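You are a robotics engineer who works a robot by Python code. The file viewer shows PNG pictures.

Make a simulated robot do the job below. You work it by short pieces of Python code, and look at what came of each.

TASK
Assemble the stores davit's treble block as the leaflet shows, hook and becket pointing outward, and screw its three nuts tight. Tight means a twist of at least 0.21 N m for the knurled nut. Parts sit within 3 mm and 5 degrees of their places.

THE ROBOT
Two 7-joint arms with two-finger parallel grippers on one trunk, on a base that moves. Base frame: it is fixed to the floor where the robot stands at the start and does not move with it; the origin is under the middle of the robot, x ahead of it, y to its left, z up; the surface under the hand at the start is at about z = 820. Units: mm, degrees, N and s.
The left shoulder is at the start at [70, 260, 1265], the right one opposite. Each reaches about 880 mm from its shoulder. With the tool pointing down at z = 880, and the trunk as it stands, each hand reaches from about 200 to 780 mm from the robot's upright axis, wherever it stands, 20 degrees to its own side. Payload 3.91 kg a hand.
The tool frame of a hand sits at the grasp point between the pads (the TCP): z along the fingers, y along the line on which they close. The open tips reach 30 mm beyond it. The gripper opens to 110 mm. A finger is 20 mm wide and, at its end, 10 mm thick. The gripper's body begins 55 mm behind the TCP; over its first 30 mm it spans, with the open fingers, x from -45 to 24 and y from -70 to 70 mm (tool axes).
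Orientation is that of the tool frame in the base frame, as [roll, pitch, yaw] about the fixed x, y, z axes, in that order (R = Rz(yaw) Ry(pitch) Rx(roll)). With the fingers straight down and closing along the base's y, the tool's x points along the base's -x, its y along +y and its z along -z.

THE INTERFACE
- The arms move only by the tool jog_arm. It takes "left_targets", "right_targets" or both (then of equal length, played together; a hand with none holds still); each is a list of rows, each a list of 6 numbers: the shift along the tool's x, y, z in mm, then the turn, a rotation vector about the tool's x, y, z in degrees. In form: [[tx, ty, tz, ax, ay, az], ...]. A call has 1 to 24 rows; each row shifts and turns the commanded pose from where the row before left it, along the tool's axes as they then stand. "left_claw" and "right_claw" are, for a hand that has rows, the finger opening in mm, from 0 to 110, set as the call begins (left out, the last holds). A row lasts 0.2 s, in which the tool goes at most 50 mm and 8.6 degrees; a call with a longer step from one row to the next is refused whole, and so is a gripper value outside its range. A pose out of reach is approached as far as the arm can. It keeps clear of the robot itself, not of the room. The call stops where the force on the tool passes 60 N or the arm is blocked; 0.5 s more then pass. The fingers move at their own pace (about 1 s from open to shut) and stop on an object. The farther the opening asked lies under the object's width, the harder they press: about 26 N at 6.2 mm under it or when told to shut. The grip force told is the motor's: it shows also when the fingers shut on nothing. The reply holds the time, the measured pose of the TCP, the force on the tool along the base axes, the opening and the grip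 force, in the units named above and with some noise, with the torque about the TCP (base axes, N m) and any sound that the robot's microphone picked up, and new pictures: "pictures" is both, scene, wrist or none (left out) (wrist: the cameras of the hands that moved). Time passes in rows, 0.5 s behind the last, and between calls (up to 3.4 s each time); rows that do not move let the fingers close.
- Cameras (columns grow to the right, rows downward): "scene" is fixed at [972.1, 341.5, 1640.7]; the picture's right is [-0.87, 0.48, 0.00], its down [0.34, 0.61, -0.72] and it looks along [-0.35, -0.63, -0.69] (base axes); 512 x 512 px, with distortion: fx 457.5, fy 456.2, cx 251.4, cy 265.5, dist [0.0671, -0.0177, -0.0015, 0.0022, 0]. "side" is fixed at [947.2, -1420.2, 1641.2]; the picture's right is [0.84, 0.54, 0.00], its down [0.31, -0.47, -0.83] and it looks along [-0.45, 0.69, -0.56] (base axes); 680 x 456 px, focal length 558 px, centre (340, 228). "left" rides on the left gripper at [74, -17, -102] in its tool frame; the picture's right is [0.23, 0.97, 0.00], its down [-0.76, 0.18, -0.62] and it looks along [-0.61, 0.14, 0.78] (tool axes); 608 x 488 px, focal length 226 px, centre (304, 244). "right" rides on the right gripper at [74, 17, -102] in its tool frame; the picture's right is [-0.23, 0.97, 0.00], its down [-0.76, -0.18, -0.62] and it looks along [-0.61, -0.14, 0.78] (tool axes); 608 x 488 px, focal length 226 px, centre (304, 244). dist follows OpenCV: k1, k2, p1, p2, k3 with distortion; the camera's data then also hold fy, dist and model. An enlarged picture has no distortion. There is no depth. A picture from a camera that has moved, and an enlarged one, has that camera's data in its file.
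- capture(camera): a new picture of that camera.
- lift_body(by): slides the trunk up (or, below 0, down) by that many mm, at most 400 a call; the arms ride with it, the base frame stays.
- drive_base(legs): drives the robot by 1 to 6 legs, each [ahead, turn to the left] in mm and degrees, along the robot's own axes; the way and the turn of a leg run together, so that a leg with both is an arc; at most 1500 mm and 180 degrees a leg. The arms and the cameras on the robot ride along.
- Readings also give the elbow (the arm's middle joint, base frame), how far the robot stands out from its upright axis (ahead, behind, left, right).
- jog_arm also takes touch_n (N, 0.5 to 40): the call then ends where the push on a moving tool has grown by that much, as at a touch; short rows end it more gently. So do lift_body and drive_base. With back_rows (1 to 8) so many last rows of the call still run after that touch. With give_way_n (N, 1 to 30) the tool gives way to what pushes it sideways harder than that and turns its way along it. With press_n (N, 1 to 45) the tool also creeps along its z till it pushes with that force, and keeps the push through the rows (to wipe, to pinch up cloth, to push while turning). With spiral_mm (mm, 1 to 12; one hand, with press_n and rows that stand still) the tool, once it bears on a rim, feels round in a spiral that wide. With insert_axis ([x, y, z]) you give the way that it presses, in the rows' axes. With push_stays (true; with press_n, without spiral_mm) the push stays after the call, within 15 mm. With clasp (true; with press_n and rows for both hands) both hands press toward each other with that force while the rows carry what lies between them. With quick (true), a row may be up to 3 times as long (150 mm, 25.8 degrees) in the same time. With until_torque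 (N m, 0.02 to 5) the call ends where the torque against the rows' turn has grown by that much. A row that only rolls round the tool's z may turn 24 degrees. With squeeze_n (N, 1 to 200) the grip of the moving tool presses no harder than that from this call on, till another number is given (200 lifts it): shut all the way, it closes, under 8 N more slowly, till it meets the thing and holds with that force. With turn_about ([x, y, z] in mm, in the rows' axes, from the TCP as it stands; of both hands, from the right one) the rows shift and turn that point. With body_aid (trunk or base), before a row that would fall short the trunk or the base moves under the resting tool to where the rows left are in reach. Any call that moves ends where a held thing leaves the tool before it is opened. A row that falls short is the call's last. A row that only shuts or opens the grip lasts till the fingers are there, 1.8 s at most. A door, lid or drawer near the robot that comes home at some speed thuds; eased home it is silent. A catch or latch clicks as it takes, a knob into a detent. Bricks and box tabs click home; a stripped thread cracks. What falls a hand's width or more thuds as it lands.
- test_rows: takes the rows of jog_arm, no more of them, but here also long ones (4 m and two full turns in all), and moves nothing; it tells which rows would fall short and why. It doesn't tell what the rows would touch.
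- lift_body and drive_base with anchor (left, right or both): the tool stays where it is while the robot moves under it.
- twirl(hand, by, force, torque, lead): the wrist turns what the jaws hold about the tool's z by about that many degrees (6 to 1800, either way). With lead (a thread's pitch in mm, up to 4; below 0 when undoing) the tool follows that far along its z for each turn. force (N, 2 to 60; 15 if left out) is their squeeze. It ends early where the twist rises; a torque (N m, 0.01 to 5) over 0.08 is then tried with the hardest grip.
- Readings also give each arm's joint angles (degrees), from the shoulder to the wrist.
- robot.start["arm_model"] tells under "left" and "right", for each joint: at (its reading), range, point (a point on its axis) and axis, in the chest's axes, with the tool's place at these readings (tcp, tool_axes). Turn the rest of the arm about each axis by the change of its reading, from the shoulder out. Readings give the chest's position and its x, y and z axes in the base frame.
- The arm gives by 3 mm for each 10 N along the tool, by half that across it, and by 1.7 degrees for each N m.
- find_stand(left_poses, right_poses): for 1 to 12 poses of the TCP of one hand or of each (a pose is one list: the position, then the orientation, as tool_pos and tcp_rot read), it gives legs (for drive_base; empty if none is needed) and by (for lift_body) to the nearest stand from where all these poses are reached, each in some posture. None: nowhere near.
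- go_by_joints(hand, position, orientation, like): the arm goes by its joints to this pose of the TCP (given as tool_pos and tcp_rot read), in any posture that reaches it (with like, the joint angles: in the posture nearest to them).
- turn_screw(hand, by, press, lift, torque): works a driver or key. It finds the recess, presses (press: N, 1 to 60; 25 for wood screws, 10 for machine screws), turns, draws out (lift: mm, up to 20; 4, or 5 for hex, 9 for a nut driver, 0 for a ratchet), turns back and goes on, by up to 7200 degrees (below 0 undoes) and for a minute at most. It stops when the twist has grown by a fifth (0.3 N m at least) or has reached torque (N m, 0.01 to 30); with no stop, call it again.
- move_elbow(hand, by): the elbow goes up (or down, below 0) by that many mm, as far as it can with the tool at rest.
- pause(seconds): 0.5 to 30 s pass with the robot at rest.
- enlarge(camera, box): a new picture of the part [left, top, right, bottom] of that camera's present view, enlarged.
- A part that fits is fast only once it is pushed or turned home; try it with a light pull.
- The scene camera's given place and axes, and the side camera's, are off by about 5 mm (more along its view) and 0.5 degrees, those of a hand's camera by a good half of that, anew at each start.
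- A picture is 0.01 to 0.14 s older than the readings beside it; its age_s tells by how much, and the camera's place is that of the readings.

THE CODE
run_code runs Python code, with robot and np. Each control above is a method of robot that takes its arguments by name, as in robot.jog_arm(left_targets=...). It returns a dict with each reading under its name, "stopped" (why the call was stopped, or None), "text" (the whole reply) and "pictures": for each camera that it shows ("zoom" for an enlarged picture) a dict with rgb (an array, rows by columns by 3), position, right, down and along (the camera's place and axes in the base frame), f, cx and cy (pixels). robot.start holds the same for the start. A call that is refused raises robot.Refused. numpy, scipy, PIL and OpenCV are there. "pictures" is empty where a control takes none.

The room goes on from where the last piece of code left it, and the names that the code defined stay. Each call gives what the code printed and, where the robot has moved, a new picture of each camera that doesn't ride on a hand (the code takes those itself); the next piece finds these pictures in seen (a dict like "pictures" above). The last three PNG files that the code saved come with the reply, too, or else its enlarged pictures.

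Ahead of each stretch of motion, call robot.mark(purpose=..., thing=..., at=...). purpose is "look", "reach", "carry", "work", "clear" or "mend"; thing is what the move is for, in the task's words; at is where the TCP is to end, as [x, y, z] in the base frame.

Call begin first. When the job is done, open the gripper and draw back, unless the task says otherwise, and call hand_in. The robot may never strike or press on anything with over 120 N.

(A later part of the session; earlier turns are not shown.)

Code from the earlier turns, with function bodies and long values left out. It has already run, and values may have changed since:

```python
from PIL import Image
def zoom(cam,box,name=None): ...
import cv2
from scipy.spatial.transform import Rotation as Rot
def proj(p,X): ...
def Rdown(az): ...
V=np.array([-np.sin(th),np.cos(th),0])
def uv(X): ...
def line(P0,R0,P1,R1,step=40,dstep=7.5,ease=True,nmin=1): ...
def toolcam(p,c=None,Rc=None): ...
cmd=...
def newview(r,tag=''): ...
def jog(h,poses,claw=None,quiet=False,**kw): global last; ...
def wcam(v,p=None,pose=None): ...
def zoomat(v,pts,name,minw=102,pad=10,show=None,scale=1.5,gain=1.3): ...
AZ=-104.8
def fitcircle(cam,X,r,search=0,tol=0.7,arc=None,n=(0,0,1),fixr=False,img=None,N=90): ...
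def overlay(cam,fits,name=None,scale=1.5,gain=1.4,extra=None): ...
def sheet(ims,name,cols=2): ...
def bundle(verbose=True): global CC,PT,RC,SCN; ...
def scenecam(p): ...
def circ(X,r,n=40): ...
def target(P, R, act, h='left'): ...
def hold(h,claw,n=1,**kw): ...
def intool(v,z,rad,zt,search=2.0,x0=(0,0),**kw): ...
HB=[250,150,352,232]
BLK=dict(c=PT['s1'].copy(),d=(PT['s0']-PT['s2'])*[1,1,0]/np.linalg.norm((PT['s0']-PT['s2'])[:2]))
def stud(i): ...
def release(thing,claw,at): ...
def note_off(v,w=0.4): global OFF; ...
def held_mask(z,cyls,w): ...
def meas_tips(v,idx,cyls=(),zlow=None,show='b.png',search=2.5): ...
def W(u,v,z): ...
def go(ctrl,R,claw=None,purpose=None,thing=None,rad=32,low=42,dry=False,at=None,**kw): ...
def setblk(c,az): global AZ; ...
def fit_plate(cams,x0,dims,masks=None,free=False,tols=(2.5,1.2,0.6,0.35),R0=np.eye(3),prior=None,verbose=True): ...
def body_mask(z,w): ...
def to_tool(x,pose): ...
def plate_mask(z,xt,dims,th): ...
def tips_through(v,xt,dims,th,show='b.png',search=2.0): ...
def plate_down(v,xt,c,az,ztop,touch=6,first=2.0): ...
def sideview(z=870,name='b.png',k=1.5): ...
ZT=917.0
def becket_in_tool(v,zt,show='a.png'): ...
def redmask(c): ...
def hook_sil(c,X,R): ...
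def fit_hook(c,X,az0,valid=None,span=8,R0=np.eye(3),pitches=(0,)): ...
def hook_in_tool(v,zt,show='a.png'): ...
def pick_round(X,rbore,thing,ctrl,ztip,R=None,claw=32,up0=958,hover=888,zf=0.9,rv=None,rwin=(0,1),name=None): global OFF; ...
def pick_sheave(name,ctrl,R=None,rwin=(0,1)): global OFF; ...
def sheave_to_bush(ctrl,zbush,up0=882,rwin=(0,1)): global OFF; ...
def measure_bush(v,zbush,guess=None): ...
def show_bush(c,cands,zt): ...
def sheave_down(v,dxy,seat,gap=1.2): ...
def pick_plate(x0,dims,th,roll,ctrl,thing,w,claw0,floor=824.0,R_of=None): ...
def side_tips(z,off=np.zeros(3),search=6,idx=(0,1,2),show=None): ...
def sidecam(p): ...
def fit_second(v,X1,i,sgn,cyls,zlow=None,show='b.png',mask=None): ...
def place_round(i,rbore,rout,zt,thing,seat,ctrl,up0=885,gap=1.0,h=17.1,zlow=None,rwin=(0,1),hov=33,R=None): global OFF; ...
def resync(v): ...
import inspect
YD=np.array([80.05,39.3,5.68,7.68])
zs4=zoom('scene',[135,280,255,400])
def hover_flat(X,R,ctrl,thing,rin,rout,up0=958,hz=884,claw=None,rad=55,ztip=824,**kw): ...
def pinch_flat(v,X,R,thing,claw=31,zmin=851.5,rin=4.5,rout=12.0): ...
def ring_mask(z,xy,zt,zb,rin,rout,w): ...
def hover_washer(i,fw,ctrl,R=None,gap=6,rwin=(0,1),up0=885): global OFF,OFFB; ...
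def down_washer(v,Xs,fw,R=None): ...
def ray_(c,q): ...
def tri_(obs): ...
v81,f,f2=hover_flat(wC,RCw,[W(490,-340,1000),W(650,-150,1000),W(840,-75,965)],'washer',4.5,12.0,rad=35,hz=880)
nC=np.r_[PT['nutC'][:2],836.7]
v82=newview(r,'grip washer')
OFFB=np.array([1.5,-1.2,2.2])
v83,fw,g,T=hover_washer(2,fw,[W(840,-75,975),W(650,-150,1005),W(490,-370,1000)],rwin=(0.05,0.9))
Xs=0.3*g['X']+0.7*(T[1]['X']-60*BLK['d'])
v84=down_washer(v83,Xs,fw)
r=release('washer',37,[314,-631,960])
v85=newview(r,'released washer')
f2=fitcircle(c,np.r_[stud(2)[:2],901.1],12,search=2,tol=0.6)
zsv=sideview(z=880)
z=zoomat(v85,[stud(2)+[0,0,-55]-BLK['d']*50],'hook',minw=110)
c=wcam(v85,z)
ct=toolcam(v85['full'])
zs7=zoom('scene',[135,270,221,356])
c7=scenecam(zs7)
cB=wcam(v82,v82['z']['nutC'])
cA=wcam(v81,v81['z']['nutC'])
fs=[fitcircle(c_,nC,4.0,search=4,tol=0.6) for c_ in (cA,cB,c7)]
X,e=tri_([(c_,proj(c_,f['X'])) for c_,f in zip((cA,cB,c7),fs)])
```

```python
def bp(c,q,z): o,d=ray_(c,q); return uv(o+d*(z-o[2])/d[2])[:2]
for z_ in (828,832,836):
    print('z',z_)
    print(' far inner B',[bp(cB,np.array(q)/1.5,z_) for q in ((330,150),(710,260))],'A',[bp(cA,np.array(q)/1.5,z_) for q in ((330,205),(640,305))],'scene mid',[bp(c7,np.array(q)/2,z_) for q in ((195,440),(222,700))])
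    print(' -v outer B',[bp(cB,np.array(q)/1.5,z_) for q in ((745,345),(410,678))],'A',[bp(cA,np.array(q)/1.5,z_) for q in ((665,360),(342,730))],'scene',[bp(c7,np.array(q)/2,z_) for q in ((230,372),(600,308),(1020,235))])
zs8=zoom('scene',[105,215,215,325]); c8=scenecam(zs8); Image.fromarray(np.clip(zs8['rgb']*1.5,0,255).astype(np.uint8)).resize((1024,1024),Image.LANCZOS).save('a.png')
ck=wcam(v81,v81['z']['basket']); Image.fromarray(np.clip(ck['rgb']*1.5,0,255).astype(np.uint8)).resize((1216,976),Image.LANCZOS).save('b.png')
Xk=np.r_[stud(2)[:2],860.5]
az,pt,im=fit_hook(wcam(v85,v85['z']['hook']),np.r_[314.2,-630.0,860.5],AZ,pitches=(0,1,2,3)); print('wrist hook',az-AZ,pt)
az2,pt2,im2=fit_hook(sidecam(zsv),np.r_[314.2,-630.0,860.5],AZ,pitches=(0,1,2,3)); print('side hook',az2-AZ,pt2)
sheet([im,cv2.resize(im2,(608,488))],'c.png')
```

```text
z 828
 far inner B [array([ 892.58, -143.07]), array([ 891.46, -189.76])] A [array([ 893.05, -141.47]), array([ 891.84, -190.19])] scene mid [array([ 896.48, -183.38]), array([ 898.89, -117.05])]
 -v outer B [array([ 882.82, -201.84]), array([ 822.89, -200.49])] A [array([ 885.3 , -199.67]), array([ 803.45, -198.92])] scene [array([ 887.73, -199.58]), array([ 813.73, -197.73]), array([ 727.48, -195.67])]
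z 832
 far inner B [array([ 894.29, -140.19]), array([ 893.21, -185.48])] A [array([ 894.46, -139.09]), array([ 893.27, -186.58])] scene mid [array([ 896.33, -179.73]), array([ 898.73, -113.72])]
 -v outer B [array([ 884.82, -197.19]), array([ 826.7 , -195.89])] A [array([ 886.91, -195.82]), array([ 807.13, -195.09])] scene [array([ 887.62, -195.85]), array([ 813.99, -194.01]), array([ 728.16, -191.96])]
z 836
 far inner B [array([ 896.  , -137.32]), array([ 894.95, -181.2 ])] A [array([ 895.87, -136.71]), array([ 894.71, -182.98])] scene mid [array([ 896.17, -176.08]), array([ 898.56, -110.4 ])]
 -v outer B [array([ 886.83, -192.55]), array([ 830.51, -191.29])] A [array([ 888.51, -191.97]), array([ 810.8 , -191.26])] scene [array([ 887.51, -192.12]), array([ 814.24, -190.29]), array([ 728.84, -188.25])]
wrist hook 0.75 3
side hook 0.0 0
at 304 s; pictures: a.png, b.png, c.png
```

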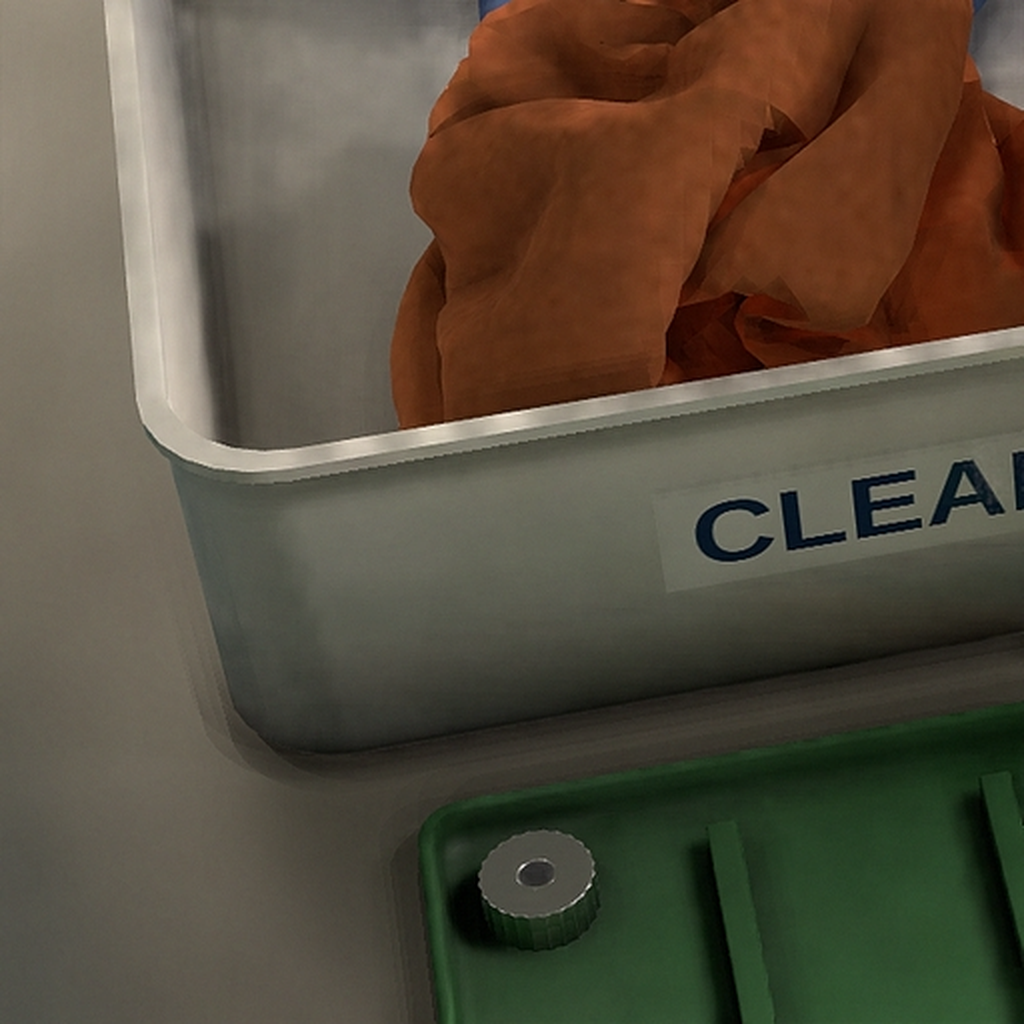

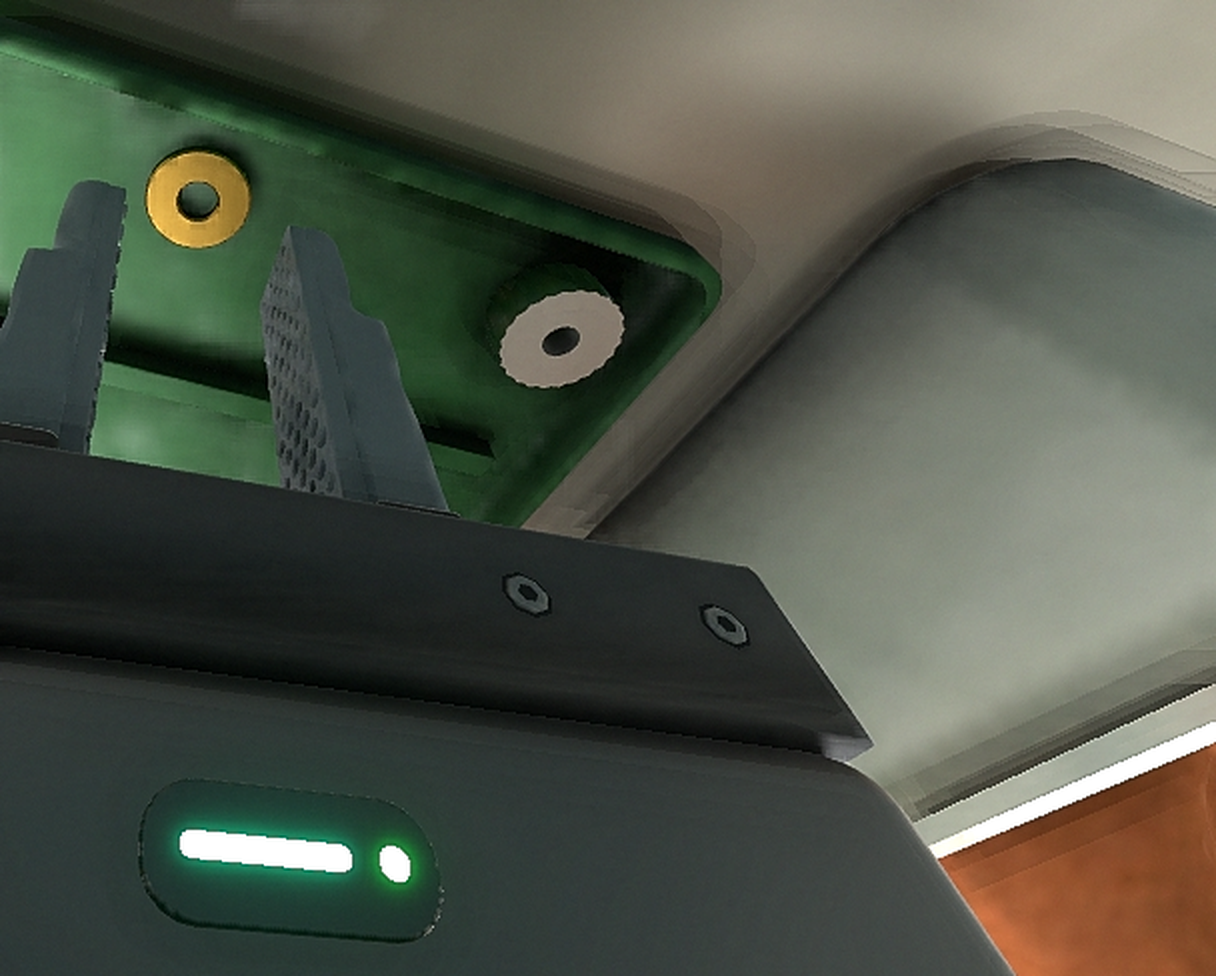

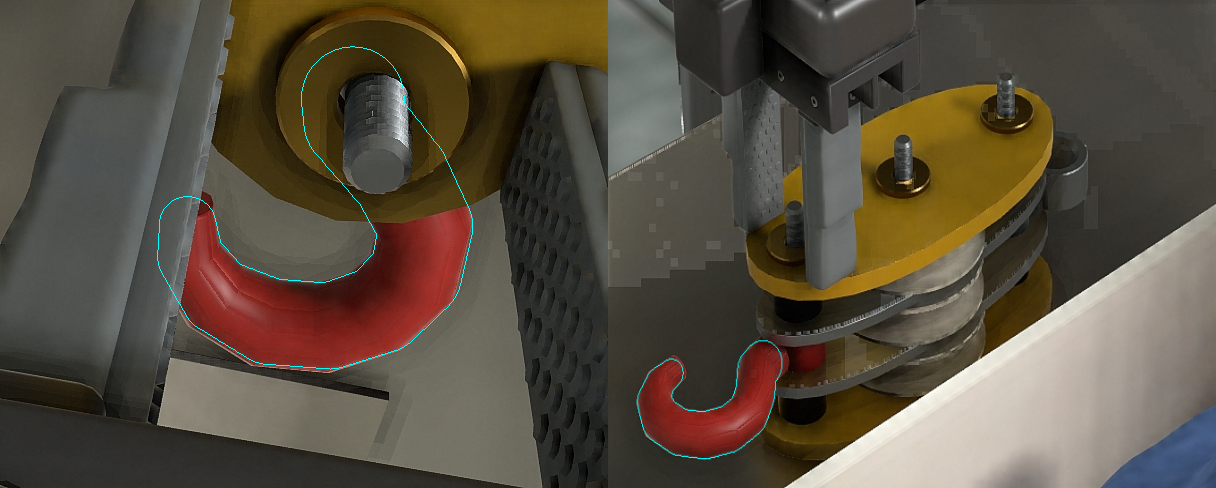

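```python
for z_ in (926,930,934,938):
    print(z_,'wrist top edge',[bp(ck,np.array(q)/2,z_) for q in ((928,845),(1214,700))],'scene top edge',[bp(c8,np.array(q)/2,z_) for q in ((285,472),(600,416),(1020,343))])
nA=np.r_[PT['nutA'][:2],837.3]; nB=np.r_[PT['nutB'][:2],837.3]
c4=scenecam(zs4)
for n in (nA,nB):
    f=fitcircle(c4,n,4.2,search=3,tol=0.6); f2=fitcircle(c4,f['X'],14.5,tol=1); print(uv(f['X']),f['r'],f2['r'],f2['frac'])
for c_ in (cA,cB):
    f2=fitcircle(c_,X,14.6,search=1,tol=1); print(f2['X'],f2['r'],f2['frac'])
print('rib by nut A',[bp(c4,np.array(q)/900*512,832) for q in ((570,138),(592,135),(620,280),(700,675),(725,672))])
print('rim by nut A',[bp(c4,np.array(q)/900*512,834) for q in ((600,80),(800,45))])
nC=X.copy()
```

```text
926 wrist top edge [array([ 830.41, -234.62]), array([ 886.7, -228.3])] scene top edge [array([ 912.73, -226.39]), array([ 836.19, -226.73]), array([ 730.67, -226.58])]
930 wrist top edge [array([ 838.26, -222.2 ]), array([ 890.82, -216.3 ])] scene top edge [array([ 912.46, -222.  ]), array([ 836.36, -222.34]), array([ 731.42, -222.19])]
934 wrist top edge [array([ 846.11, -209.79]), array([ 894.93, -204.31])] scene top edge [array([ 912.2 , -217.61]), array([ 836.52, -217.95]), array([ 732.17, -217.8 ])]
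938 wrist top edge [array([ 853.96, -197.37]), array([ 899.05, -192.31])] scene top edge [array([ 911.93, -213.22]), array([ 836.68, -213.55]), array([ 732.92, -213.41])]
[ 718.73 -159.93  837.3 ] 4.1727071639837385 14.343737652517891 1.0
[717.75 -50.91 837.3 ] 4.153077956253907 14.37917337656639 1.0
[ 807.12 -365.44  837.53] 14.1375385450147 0.8888888888888888
[ 807.64 -364.96  837.53] 14.160073502300373 0.7888888888888889
rib by nut A [array([ 756.67, -170.3 ]), array([ 749.69, -169.76]), array([ 753.83, -109.41]), array([762.62,  33.53]), array([755.76,  34.37])]
rim by nut A [array([ 742.55, -190.57]), array([ 676.66, -189.1 ])]
at 304 s; pictures: none, as the robot has not moved
```

```python
def pick_nut(X,R,ctrl,claw=35,bias=(0,0,0),hz=882,ztip=827.6,up0=958,**kw):
    r=go(ctrl+[[*X[:2],hz]],R,up0=up0,low=31,rad=36,purpose='reach',thing='knurled nut',at=[*X[:2],ztip+30],**kw)
    v=newview(r,'hover nut'); print('offset',v['pose'][0]-cmd['left'][0],'tilt',np.degrees(Rot.from_matrix(v['pose'][1]@R.T).as_rotvec()))
    z=zoomat(v,[X],'p'); c=wcam(v,z); f2=fitcircle(c,X,14.2,search=5,tol=0.8); f=fitcircle(c,f2['X'],4.3,search=0.75,tol=0.4)
    for g in (f,f2): print(g['X'],round(g['r'],3),round(g['frac'],2))
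    overlay(c,[f,f2],'c.png',1.5); return v,f,f2
def grip_nut(v,X,R,claw=35,ztip=827.6):
    Pe,Re=target([*X[:2],ztip+30],R,v['pose']); P0,R0=cmd['left']; Pm_=Pe+[0,0,14]
    r=jog('left',line(P0,R0,Pm_,Re,step=6,ease=False)+line(Pm_,Re,Pe,Re,step=7,ease=False)[1:],claw=claw,touch_n=3)
    if r['stopped']:
        v2_=newview(r,'touch'); resync(v2_); print('touched',v2_['pose'][0]); assert v2_['pose'][0][2]<ztip+32
    r=hold('left',0); vg=newview(r,'grip nut'); zt=vg['pose'][0][2]-X[2]
    z=zoom('left',HB); vg['z']['held']=z; f,c=intool(vg,z,4.3,zt,tol=0.4); f2,c=intool(vg,z,14.2,zt,tol=0.8)
    for g in (f,f2): print('in tool',g['X'],round(g['r'],3),round(g['frac'],2))
    overlay(c,[f,f2],'a.png',1.5); return vg,f
nB=W(717.75,-50.9,837.3); OFF=np.array([-1.5,1.8,3.0])
v86,f,f2=pick_nut(nB,Rdown(AZ),[W(480,-370,1000),W(600,-170,1000),W(700,-60,965)])
```

```text
rows 20 clear(basket,studs,tray) (25, 15, 18) every row is in reach
t=308.3 n=20 stop=None pos=[ 685.1 -221.5  882.5] err=[-1.29  0.94  3.5 ] rerr=[ 0.15 -0.24  0.33] F=[0.2, 0.2, -0.3] M=[-0.03, 0.01, -0.01] w=36.9 g=0.0 q=[87.8, 63.8, -122.2, 99.9, -56.5, -6.8, 69.9] cz=1303.6
    ["left joints allow a turn about the tool's z of: [240.0, -100.0]"]
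offset [-1.27  0.58  4.04] tilt [ 0.16 -0.19  0.34]
[ 684.29 -221.13  837.3 ] 4.347 1.0
[ 684.29 -221.15  837.3 ] 14.063 0.47
at 308 s; pictures: scene, side, c.png
```

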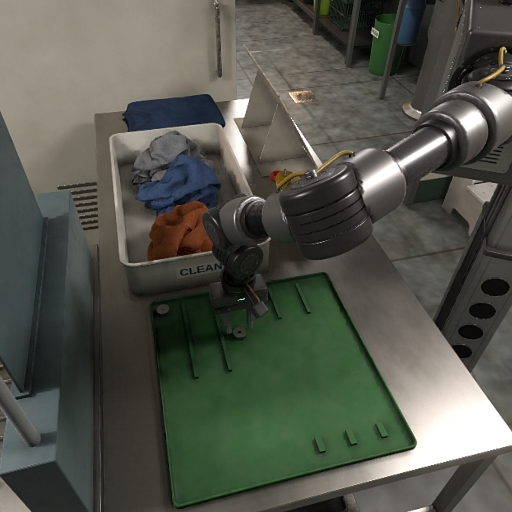

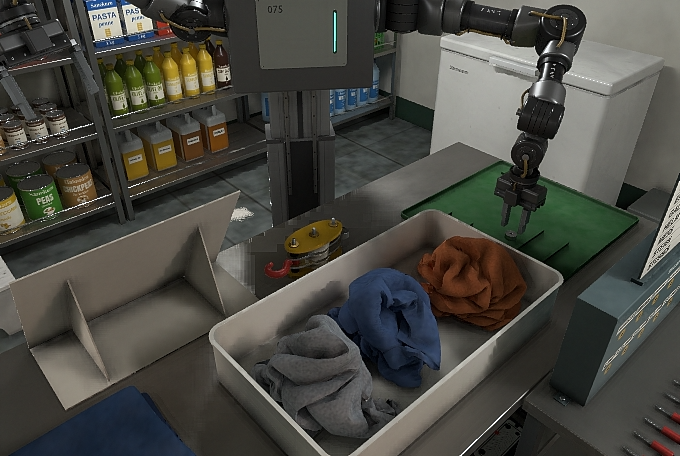

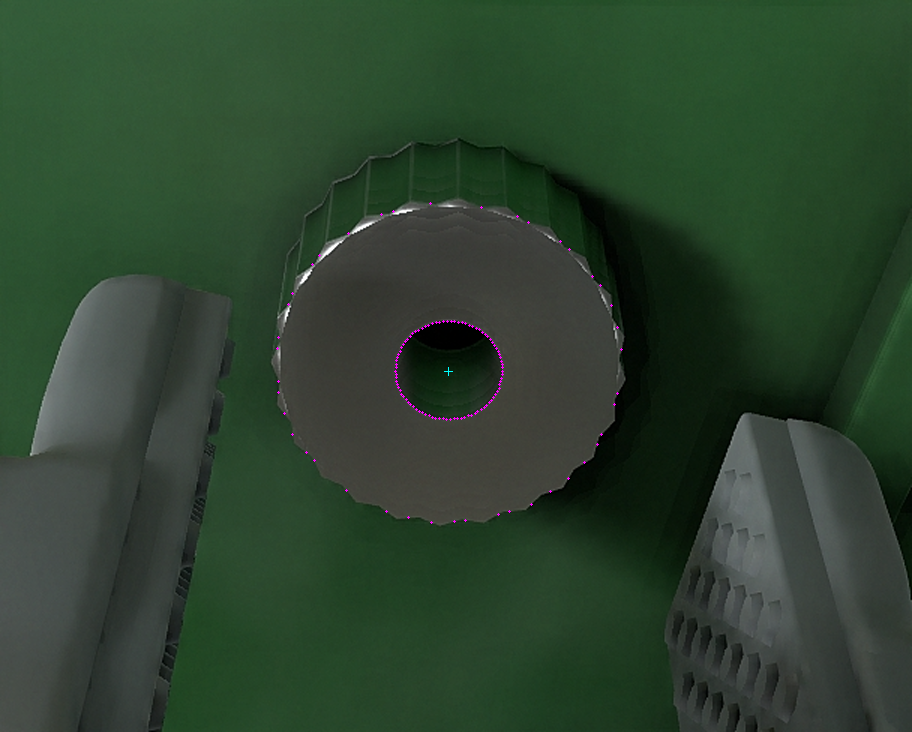

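```python
v87,fn=grip_nut(v86,f['X'],Rdown(AZ),claw=36.9)
# height of the nut from the far edge of its bore's lower end
c=wcam(v86,v86['z']['p']); 
for h_ in (12,13,14,15):
    P_=proj(c,circ(f['X']-[0,0,h_],4.35))*1.5; print(h_,P_[:,1].max(),(proj(c,circ(f['X']-[0,0,h_],14.5))*1.5)[:,1].min())
```

```text
t=309.8 n=4 stop=None pos=[ 684.3 -221.4  856.3] err=[-1.26  0.3   2.74] rerr=[ 0.04 -0.26  0.27] F=[0.6, 0.5, 0.1] M=[0.02, 0.02, -0.01] w=36.9 g=0.1 q=[83.8, 62.8, -122.2, 97.3, -52.5, -7.3, 67.9] cz=1303.6
    ["left joints allow a turn about the tool's z of: [240.0, -110.0]"]
t=310.3 n=1 stop=None pos=[ 684.5 -221.6  856.3] err=[-1.06  0.1   2.74] rerr=[ 0.04 -0.26  0.27] F=[-0.2, 0.5, 0.8] M=[-0.03, 0.0, 0.01] w=27.0 g=26.3 q=[83.8, 62.8, -122.2, 97.3, -52.5, -7.3, 67.9] cz=1303.6
    ["left joints allow a turn about the tool's z of: [240.0, -110.0]"]
in tool [-0.5 -0.1 19.8] 4.333 0.92
in tool [-0.54 -0.14 19.8 ] 14.041 0.39
12 354.9918457280663 141.5219911338252
13 349.92437647983513 137.09715590280686
14 344.9011638944016 132.71369866146281
15 339.9216307201741 128.37104170356213
at 310 s; pictures: scene, side, a.png
```

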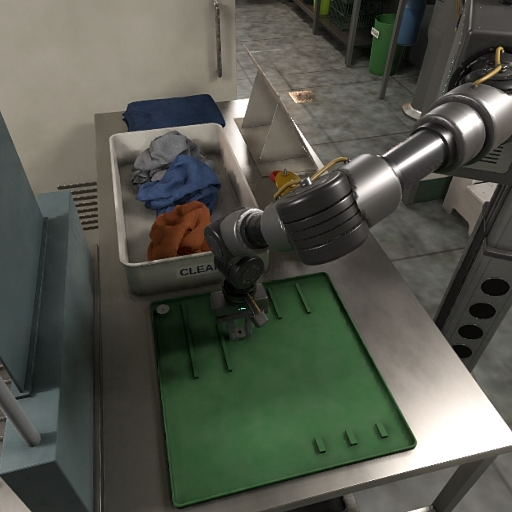

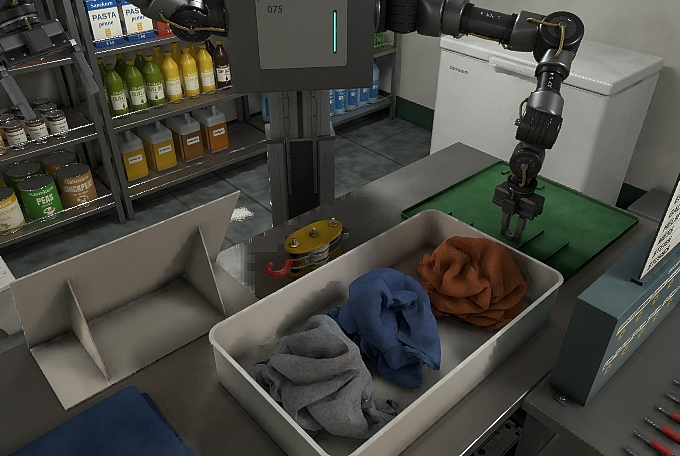

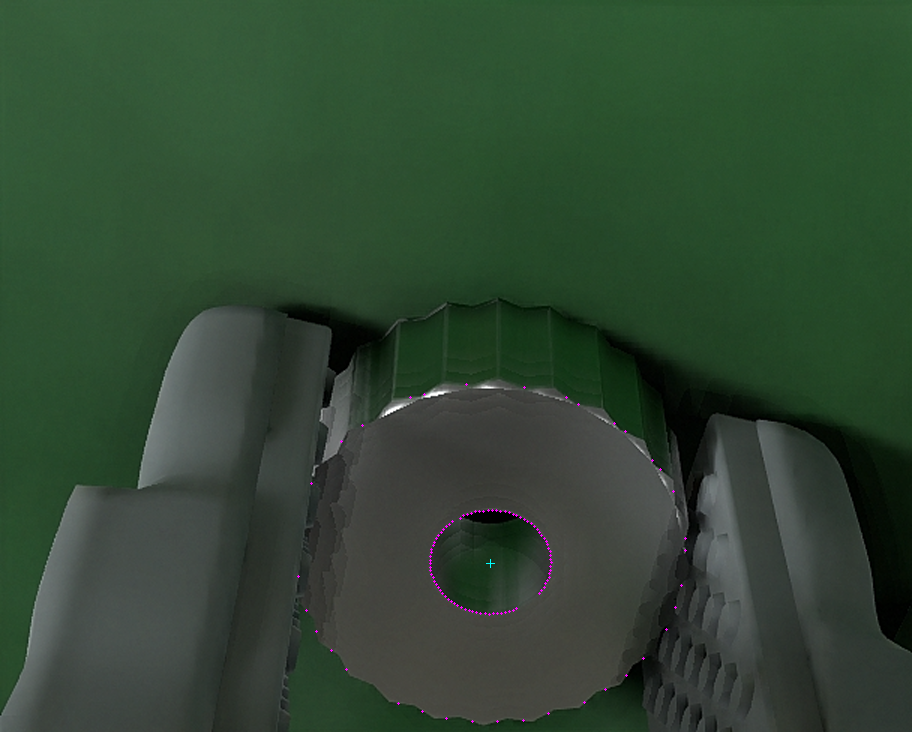

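```python
NH=12.8
def hover_nut(i,fn,ctrl,R=None,gap=6,rwin=(0,1),up0=890):
    global OFF,OFFB
    R=Rdown(AZ) if R is None else R; OFF=OFFB.copy(); zt=fn['X'][2]; zb=zt+NH
    Ph=stud(i)+[0,0,zb+gap]-R@np.r_[fn['X'][:2],0]
    r=go(ctrl+[Ph+V*18+[0,0,22],Ph],R,up0=up0,low=zb+0.5,rad=28,purpose='carry',thing='knurled nut',at=[*stud(i)[:2],ZT+zb-1],rwin=rwin)
    v=newview(r,'hover stud nut'); note_off(v); OFFB=OFF.copy()
    z=zoom('left',HB); v['z']['held']=z; f,c=intool(v,z,4.33,zt,x0=fn['X'][:2],tol=0.4); print('in tool',f['X'],round(f['r'],3),round(f['frac'],2))
    im=overlay(c,[f],None,1,1.6); cy=[(f['X'][0],f['X'][1],15,zt,zb)]
    zs_=[zoom('left',[190,0,470,225]),zoom('left',[235,130,375,242])]; v['z']['c1'],v['z']['c2']=zs_
    cs=[wcam(v,z) for z in zs_]; ms=[]
    for z,c_ in zip(zs_,cs):
        m=body_mask(z,v['w'])|held_mask(z,cy,v['w'])
        for k in range(3): cv2.fillConvexPoly(m,cv2.convexHull(proj(c_,np.r_[circ(np.r_[stud(k)[:2],899],15.5),circ(np.r_[stud(k)[:2],916],15.5)]).astype(np.int32)),1)
        ms.append(m)
    x,ff,_=fit_plate(cs,np.r_[BLK['c'][:2],899.6,AZ+180,0,0],YD,ms,tols=(2.5,1.2,0.6,0.35),prior=[3,3,1.0,0.5,0.2,0.2])
    sheet([im,overlay(cs[0],ff[:1],None,1,1.6)],'a.png')
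    T=meas_tips(v,[i-1],zlow=903) if i>0 else None
    return v,f,x,T
setblk([328.1,-572.0],76.47)
v88,fn,xc,T=hover_nut(1,fn,[W(700,-60,975),W(610,-170,1005),W(490,-340,1000)])
print('by neighbour',T[0]['X']-60*BLK['d'],'bore',v88['pose'][0]+v88['pose'][1]@(fn['X']+[0,0,NH]))
```

```text
rows 19 clear(basket,studs,tray) (31, 8, 27) every row is in reach
t=314.3 n=19 stop=None pos=[ 327.8 -571.6  955.3] err=[ 0.93 -2.08  2.1 ] rerr=[0.12 0.07 0.53] F=[0.6, -0.3, -0.6] M=[0.0, 0.02, 0.05] w=27.0 g=25.3 q=[93.2, -4.4, -112.8, 94.2, -66.8, 1.7, 133.9] cz=1304.8
    ["left joints allow a turn about the tool's z of: [320.0, -40.0]"]
in tool [-0.55 -0.1  19.8 ] 4.338 1.0
plate [ 328.15 -571.99  898.22   76.17    0.58    0.02] dims  inl [84, 45] of [84, 45]
tip 0 [ 342.54 -513.87  917.  ] score 5.88 seen 1.0 d [ 0.4 -0.2  0. ]
by neighbour [ 328.5 -572.2  917. ] bore [ 327.11 -572.8   923.65]
at 314 s; pictures: scene, side, a.png, b.png
```

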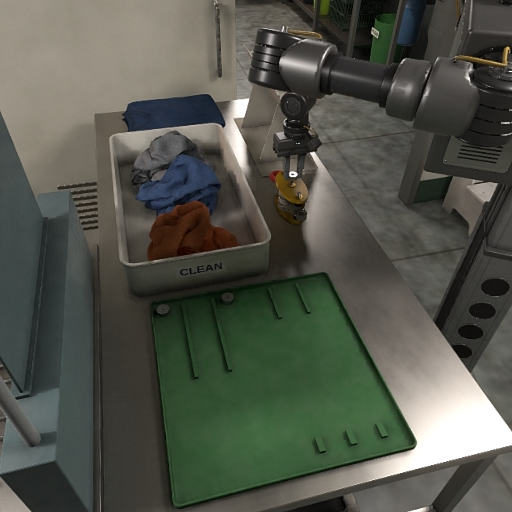

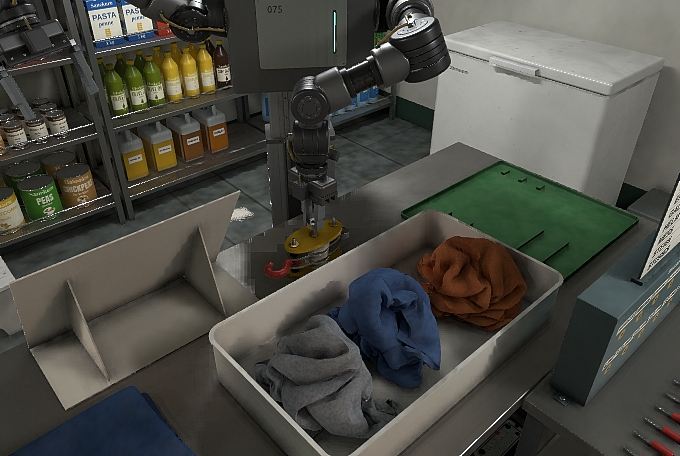

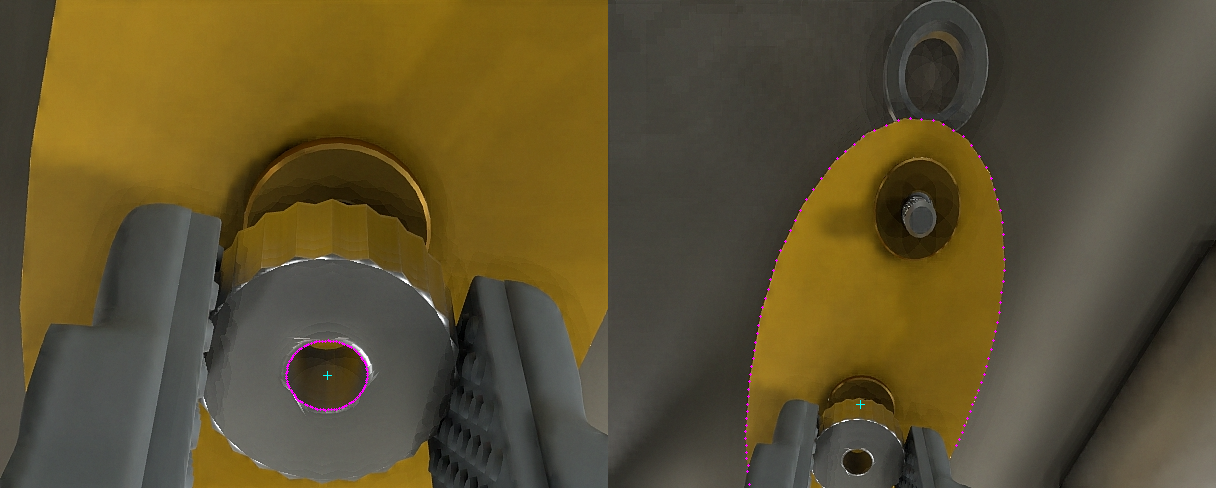

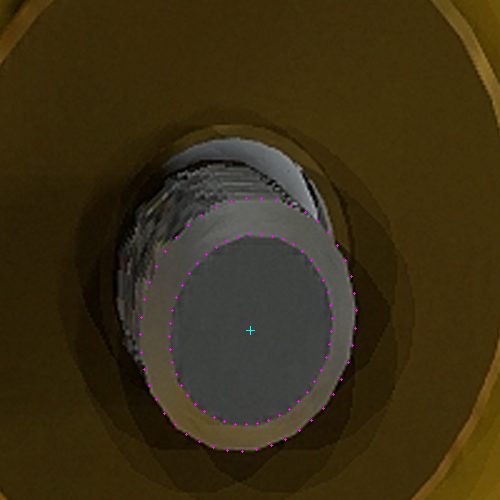

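```python
def becket(v,X0,show='c.png'):
    best=None
    Xb=np.r_[(X0+BLK['d']*38)[:2],869.0]; z=zoomat(v,[Xb+[18,18,0],Xb-[18,18,0],Xb+[18,-18,0],Xb+[-18,18,0]],'becket',pad=4); c=wcam(v,z)
    for r_ in (13,14,15,16):
        f=fitcircle(c,Xb,r_,search=6,tol=0.6)
        if f and (best is None or f['frac']>best['frac']): best=f
    d=best['X']-X0; print('becket ring',best['X'],round(best['r'],2),round(best['frac'],2),'dist',round(np.hypot(*d[:2]),1),'heading off axis',round(np.degrees(np.arctan2(d[1],d[0]))-(AZ+180),2)); overlay(c,[best],show,1.5,1.8)
becket(v88,T[0]['X'])
Xs=np.r_[0.6*(T[0]['X']-60*BLK['d'])[:2]+0.4*xc[:2],ZT]
def set_nut(v,Xs,fn,R=None):
    R=Rdown(AZ) if R is None else R; zb=fn['X'][2]+NH
    Pend=np.r_[Xs[:2]-(R@np.r_[fn['X'][:2],0])[:2],Xs[2]+zb-6]; print('shift',Pend-v['pose'][0])
    Pe,Re=target(Pend,R,v['pose']); P0,R0=cmd['left']; Pm_=Pe+[0,0,6+2.5]
    r=jog('left',line(P0,R0,Pm_,Re,step=3,ease=False,nmin=2)+line(Pm_,Re,Pe,Re,step=2.2,ease=False)[1:],touch_n=4)
    v2_=newview(r,'nut on tip'); print('underside at',v2_['pose'][0][2]-zb)
    if r['stopped'] or 'a touch' in r['text']: resync(v2_)
    z=zoom('left',HB); f,c=intool(v2_,z,4.33,fn['X'][2],x0=fn['X'][:2],tol=0.4); print('in tool',f['X'],round(f['r'],3),round(f['frac'],2)); overlay(c,[f],'a.png',1.5,1.6)
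    return v2_,f
v89,fn2=set_nut(v88,Xs,fn)
T2=meas_tips(v89,[0],zlow=903,show=None); print('stud by neighbour',T2[0]['X']-60*BLK['d'],'bore',v89['pose'][0]+v89['pose'][1]@(fn2['X']+[0,0,NH]))
sideview(z=900);
```

```text
becket ring [ 349.19 -483.39  869.  ] 14.6 0.76 dist 31.2 heading off axis 1.21
shift [  1.18   0.74 -12.65]
t=316.1 n=6 stop=None pos=[ 328.  -570.9  942.2] err=[-0.05 -2.12  1.65] rerr=[-0.14 -0.01  0.37] F=[-0.9, -1.6, -0.9] M=[-0.02, 0.04, 0.0] w=27.0 g=26.4 q=[91.9, -4.4, -113.8, 93.7, -66.1, 0.1, 132.9] cz=1304.8
    ["left joints allow a turn about the tool's z of: [320.0, -40.0]"]
underside at 910.6142727530491
in tool [-0.54 -0.11 19.8 ] 4.326 1.0
tip 0 [ 342.1  -513.95  917.  ] score 6.16 seen 1.0 d [-0.04 -0.28  0.  ]
stud by neighbour [ 328.06 -572.28  917.  ] bore [ 328.33 -571.78  910.62]
at 316 s; pictures: scene, side, c.png, a.png, b.png
```

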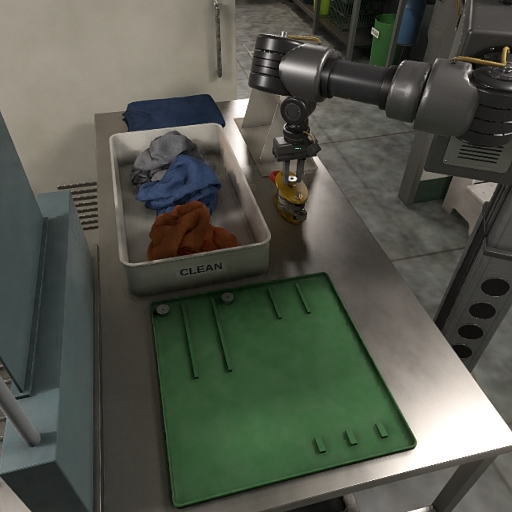

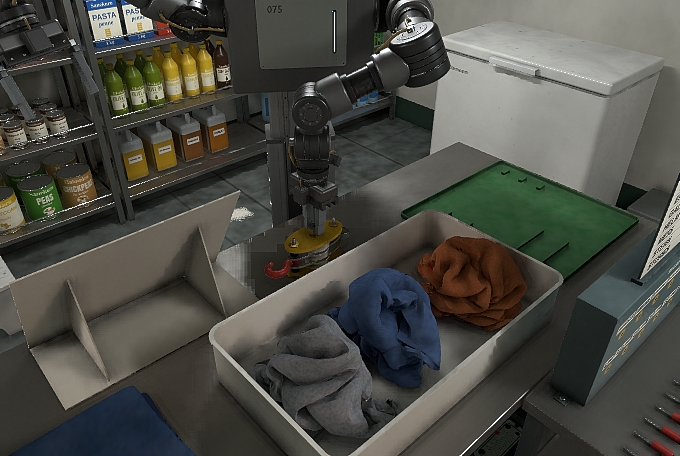

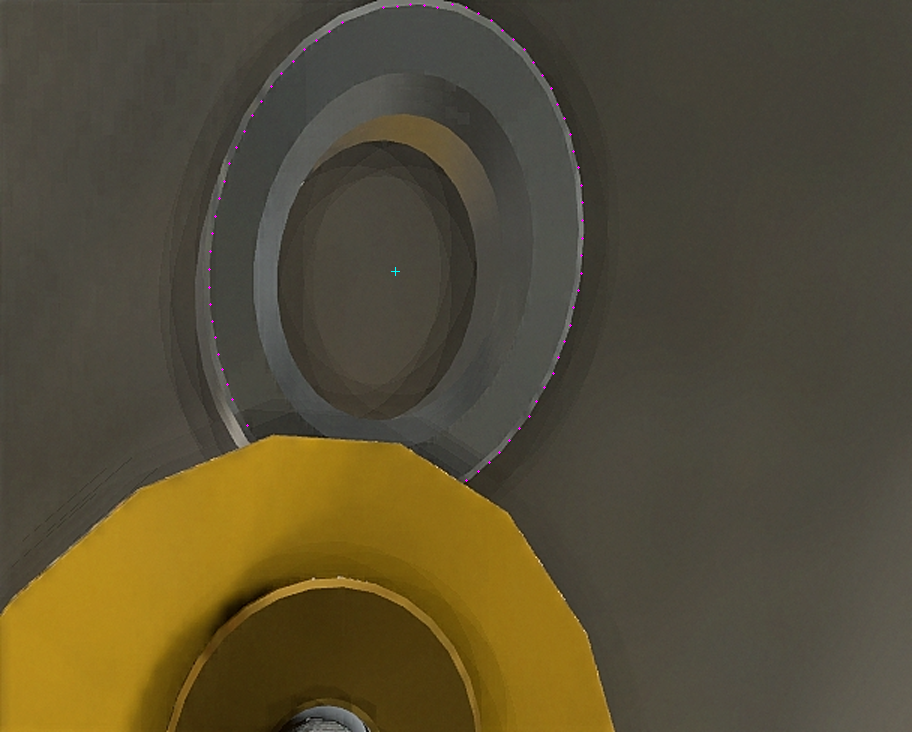

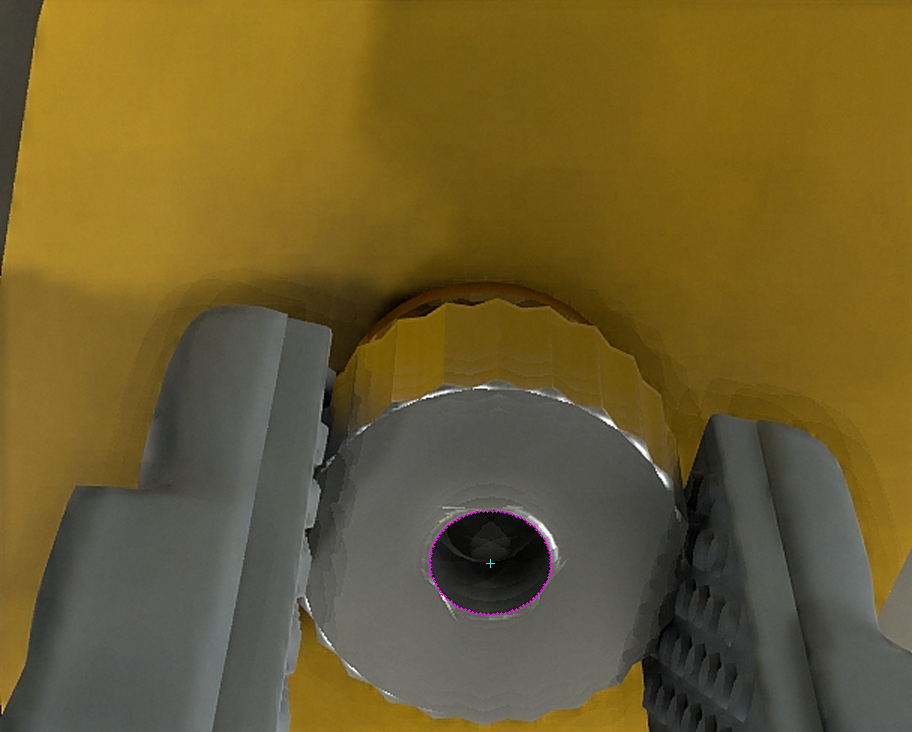

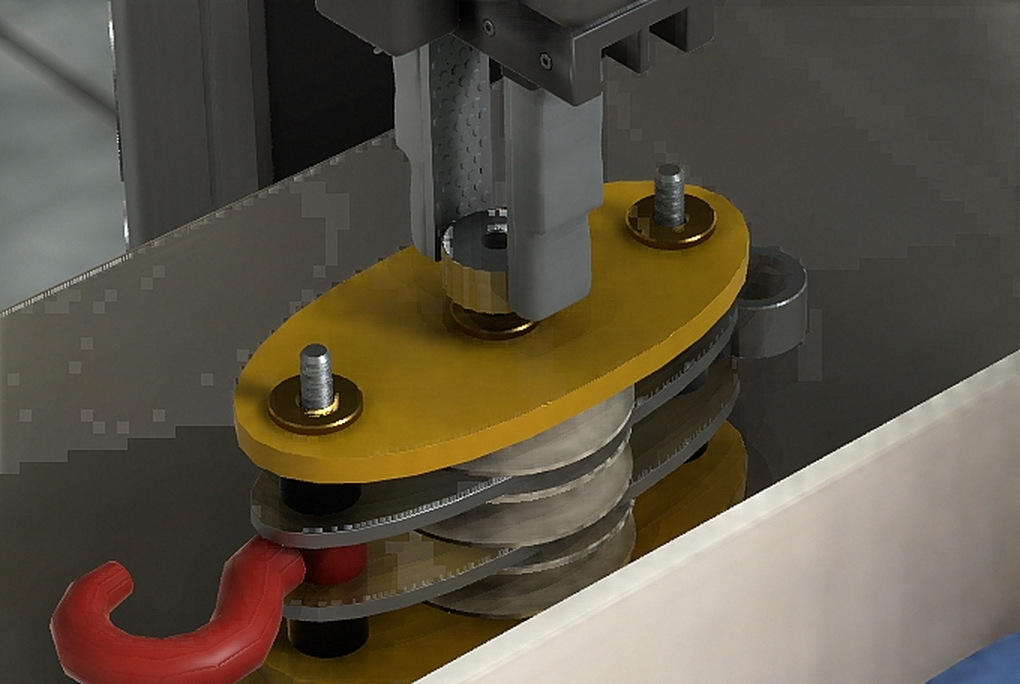

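```python
P0,R0=cmd['left']; Pe=P0+[-0.15,-0.3,-9.0]
r=jog('left',line(P0,R0,Pe,R0,step=1.8,ease=False),touch_n=4)
v90=newview(r,'nut on thread'); zb=fn['X'][2]+NH; print('underside at',v90['pose'][0][2]-zb)
if r['stopped']: resync(v90)
def nutlook(v,fn,show='a.png'):
    z=zoom('left',HB); v['z']['held']=z; f,c=intool(v,z,4.33,fn['X'][2],x0=fn['X'][:2],tol=0.4,search=3); print('in tool',f['X'],round(f['r'],3),round(f['frac'],2)); overlay(c,[f],show,1.5,1.6); return f
nutlook(v90,fn); sideview(z=900);
```

```text
t=317.0 n=6 stop=stopped in row 2 (left hand): the force on the tool changed by as much as was asked; the commanded pose now lies on the row's line, as far along as the tool got pos=[ 328.2 -570.   940.1] err=[ 0.3  -0.92  8.55] rerr=[-0.12  0.08  0.37] F=[-1.2, -2.3, 0.4] M=[-0.09, 0.13, -0.03] w=27.0 g=26.2 q=[91.7, -4.4, -113.8, 93.7, -66.0, -0.1, 132.9] cz=1304.8
    ["left joints allow a turn about the tool's z of: [320.0, -40.0]", "stopped in row 2 (left hand): the force on the tool changed by as much as was asked; the commanded pose now lies on the row's line, as far along as the tool got"]
underside at 908.6849656432586
in tool [-0.48 -0.11 19.8 ] 4.332 1.0
at 317 s; pictures: scene, side, a.png, b.png
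```

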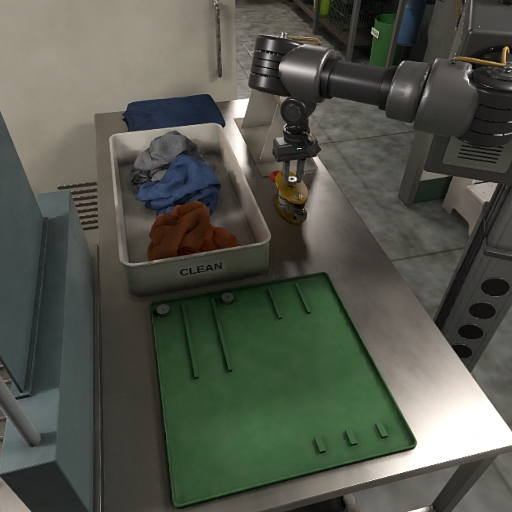

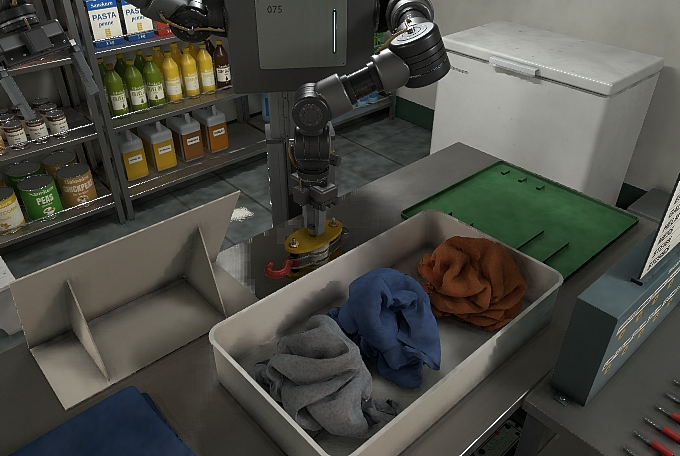

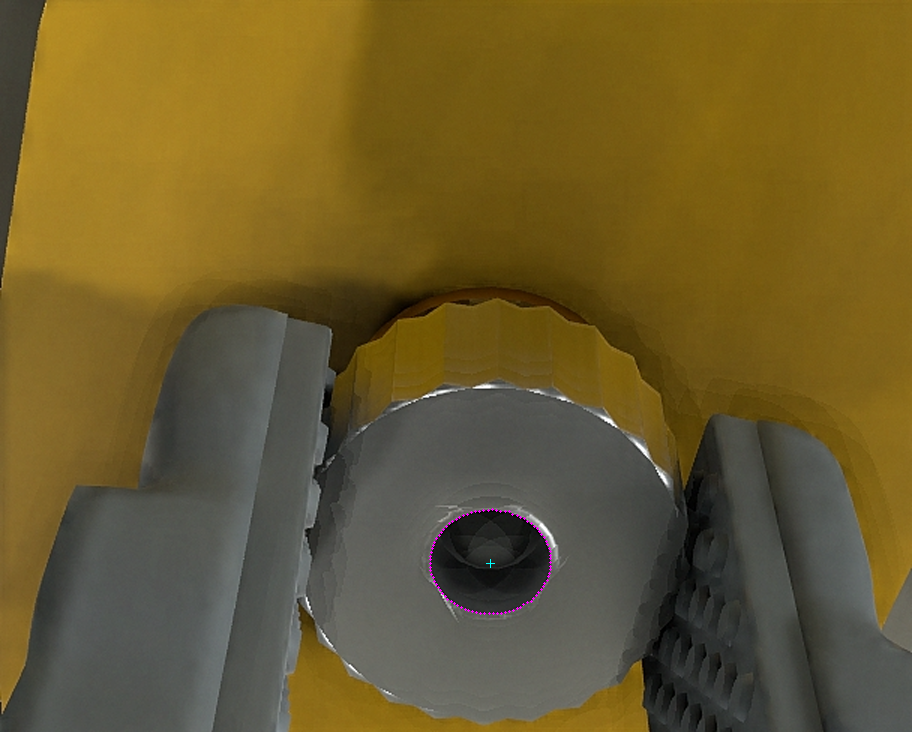

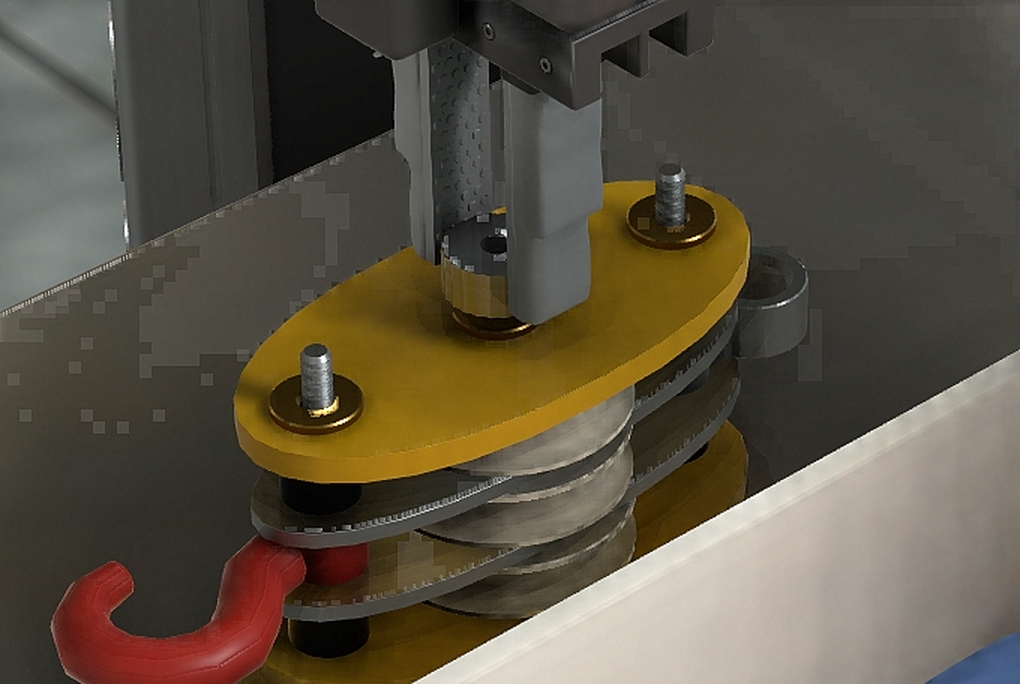

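```python
robot.mark(purpose='work',thing='knurled nut',at=[328.3,-571.5,934.0])
r=robot.jog_arm(left_targets=[[0,0,0,0,0,12]]+[[0,0,0,0,0,24]]*7,press_n=4,until_torque=0.15,turn_about=[-0.5,-0.1,0]); last=r
print(r['text'])
def rebase(r,off=None):
    # after a skill: take the commanded pose from the reading and the usual offset
    v=newview(r,'skill'); o=OFFB if off is None else off; cmd['left']=(v['pose'][0]-o,v['pose'][1]); v['cmd']=cmd['left']; return v
v91=rebase(r); print('underside',v91['pose'][0][2]-zb); nutlook(v91,fn); sideview(z=900);
```

```text
time_s: 319.4
left_tool_pos: [327.2, -572.7, 940.3]
left_tcp_rot: [180.0, 0.1, -104.0]
left_wrist_force: [-2.0, -1.8, 2.3]
left_moment: [-0.16, 0.15, 0.02]
left_gripper_width: 27.0
left_finger_force: 26.0
left_joint angles: [104.4, -12.8, -134.5, 96.2, -41.4, 9.4, -37.8]
left_elbow: [441.8, -442.9, 1372.5]
right_tool_pos: [34.9, -913.7, 1291.0]
right_tcp_rot: [175.0, 23.4, 173.6]
right_wrist_force: [0.4, 0.0, -0.4]
right_moment: [0.07, 0.01, -0.02]
right_gripper_width: 109.9
right_finger_force: 0.1
right_joint angles: [-23.3, 128.1, 26.7, 93.2, -57.5, 44.5, 86.1]
right_elbow: [-246.2, -731.0, 1518.1]
left joints allow a turn about the tool's z of: [140.0, -220.0]
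trunk travel left (down, up): [-815.0, 125.0]
robot x, y, heading: [40.0, -227.4, -48.5]
stands out: [572.0, 284.0, 328.0, 630.0]
chest position: [40.6, -224.1, 1304.7]
chest axes: [[0.6605, -0.7508, -0.0001], [0.7508, 0.6605, 0.0005], [-0.0003, -0.0004, 1.0]]
underside 909.2017202358368
in tool [-0.37 -0.12 19.8 ] 4.279 0.98
at 319 s; pictures: scene, side, a.png, b.png
```

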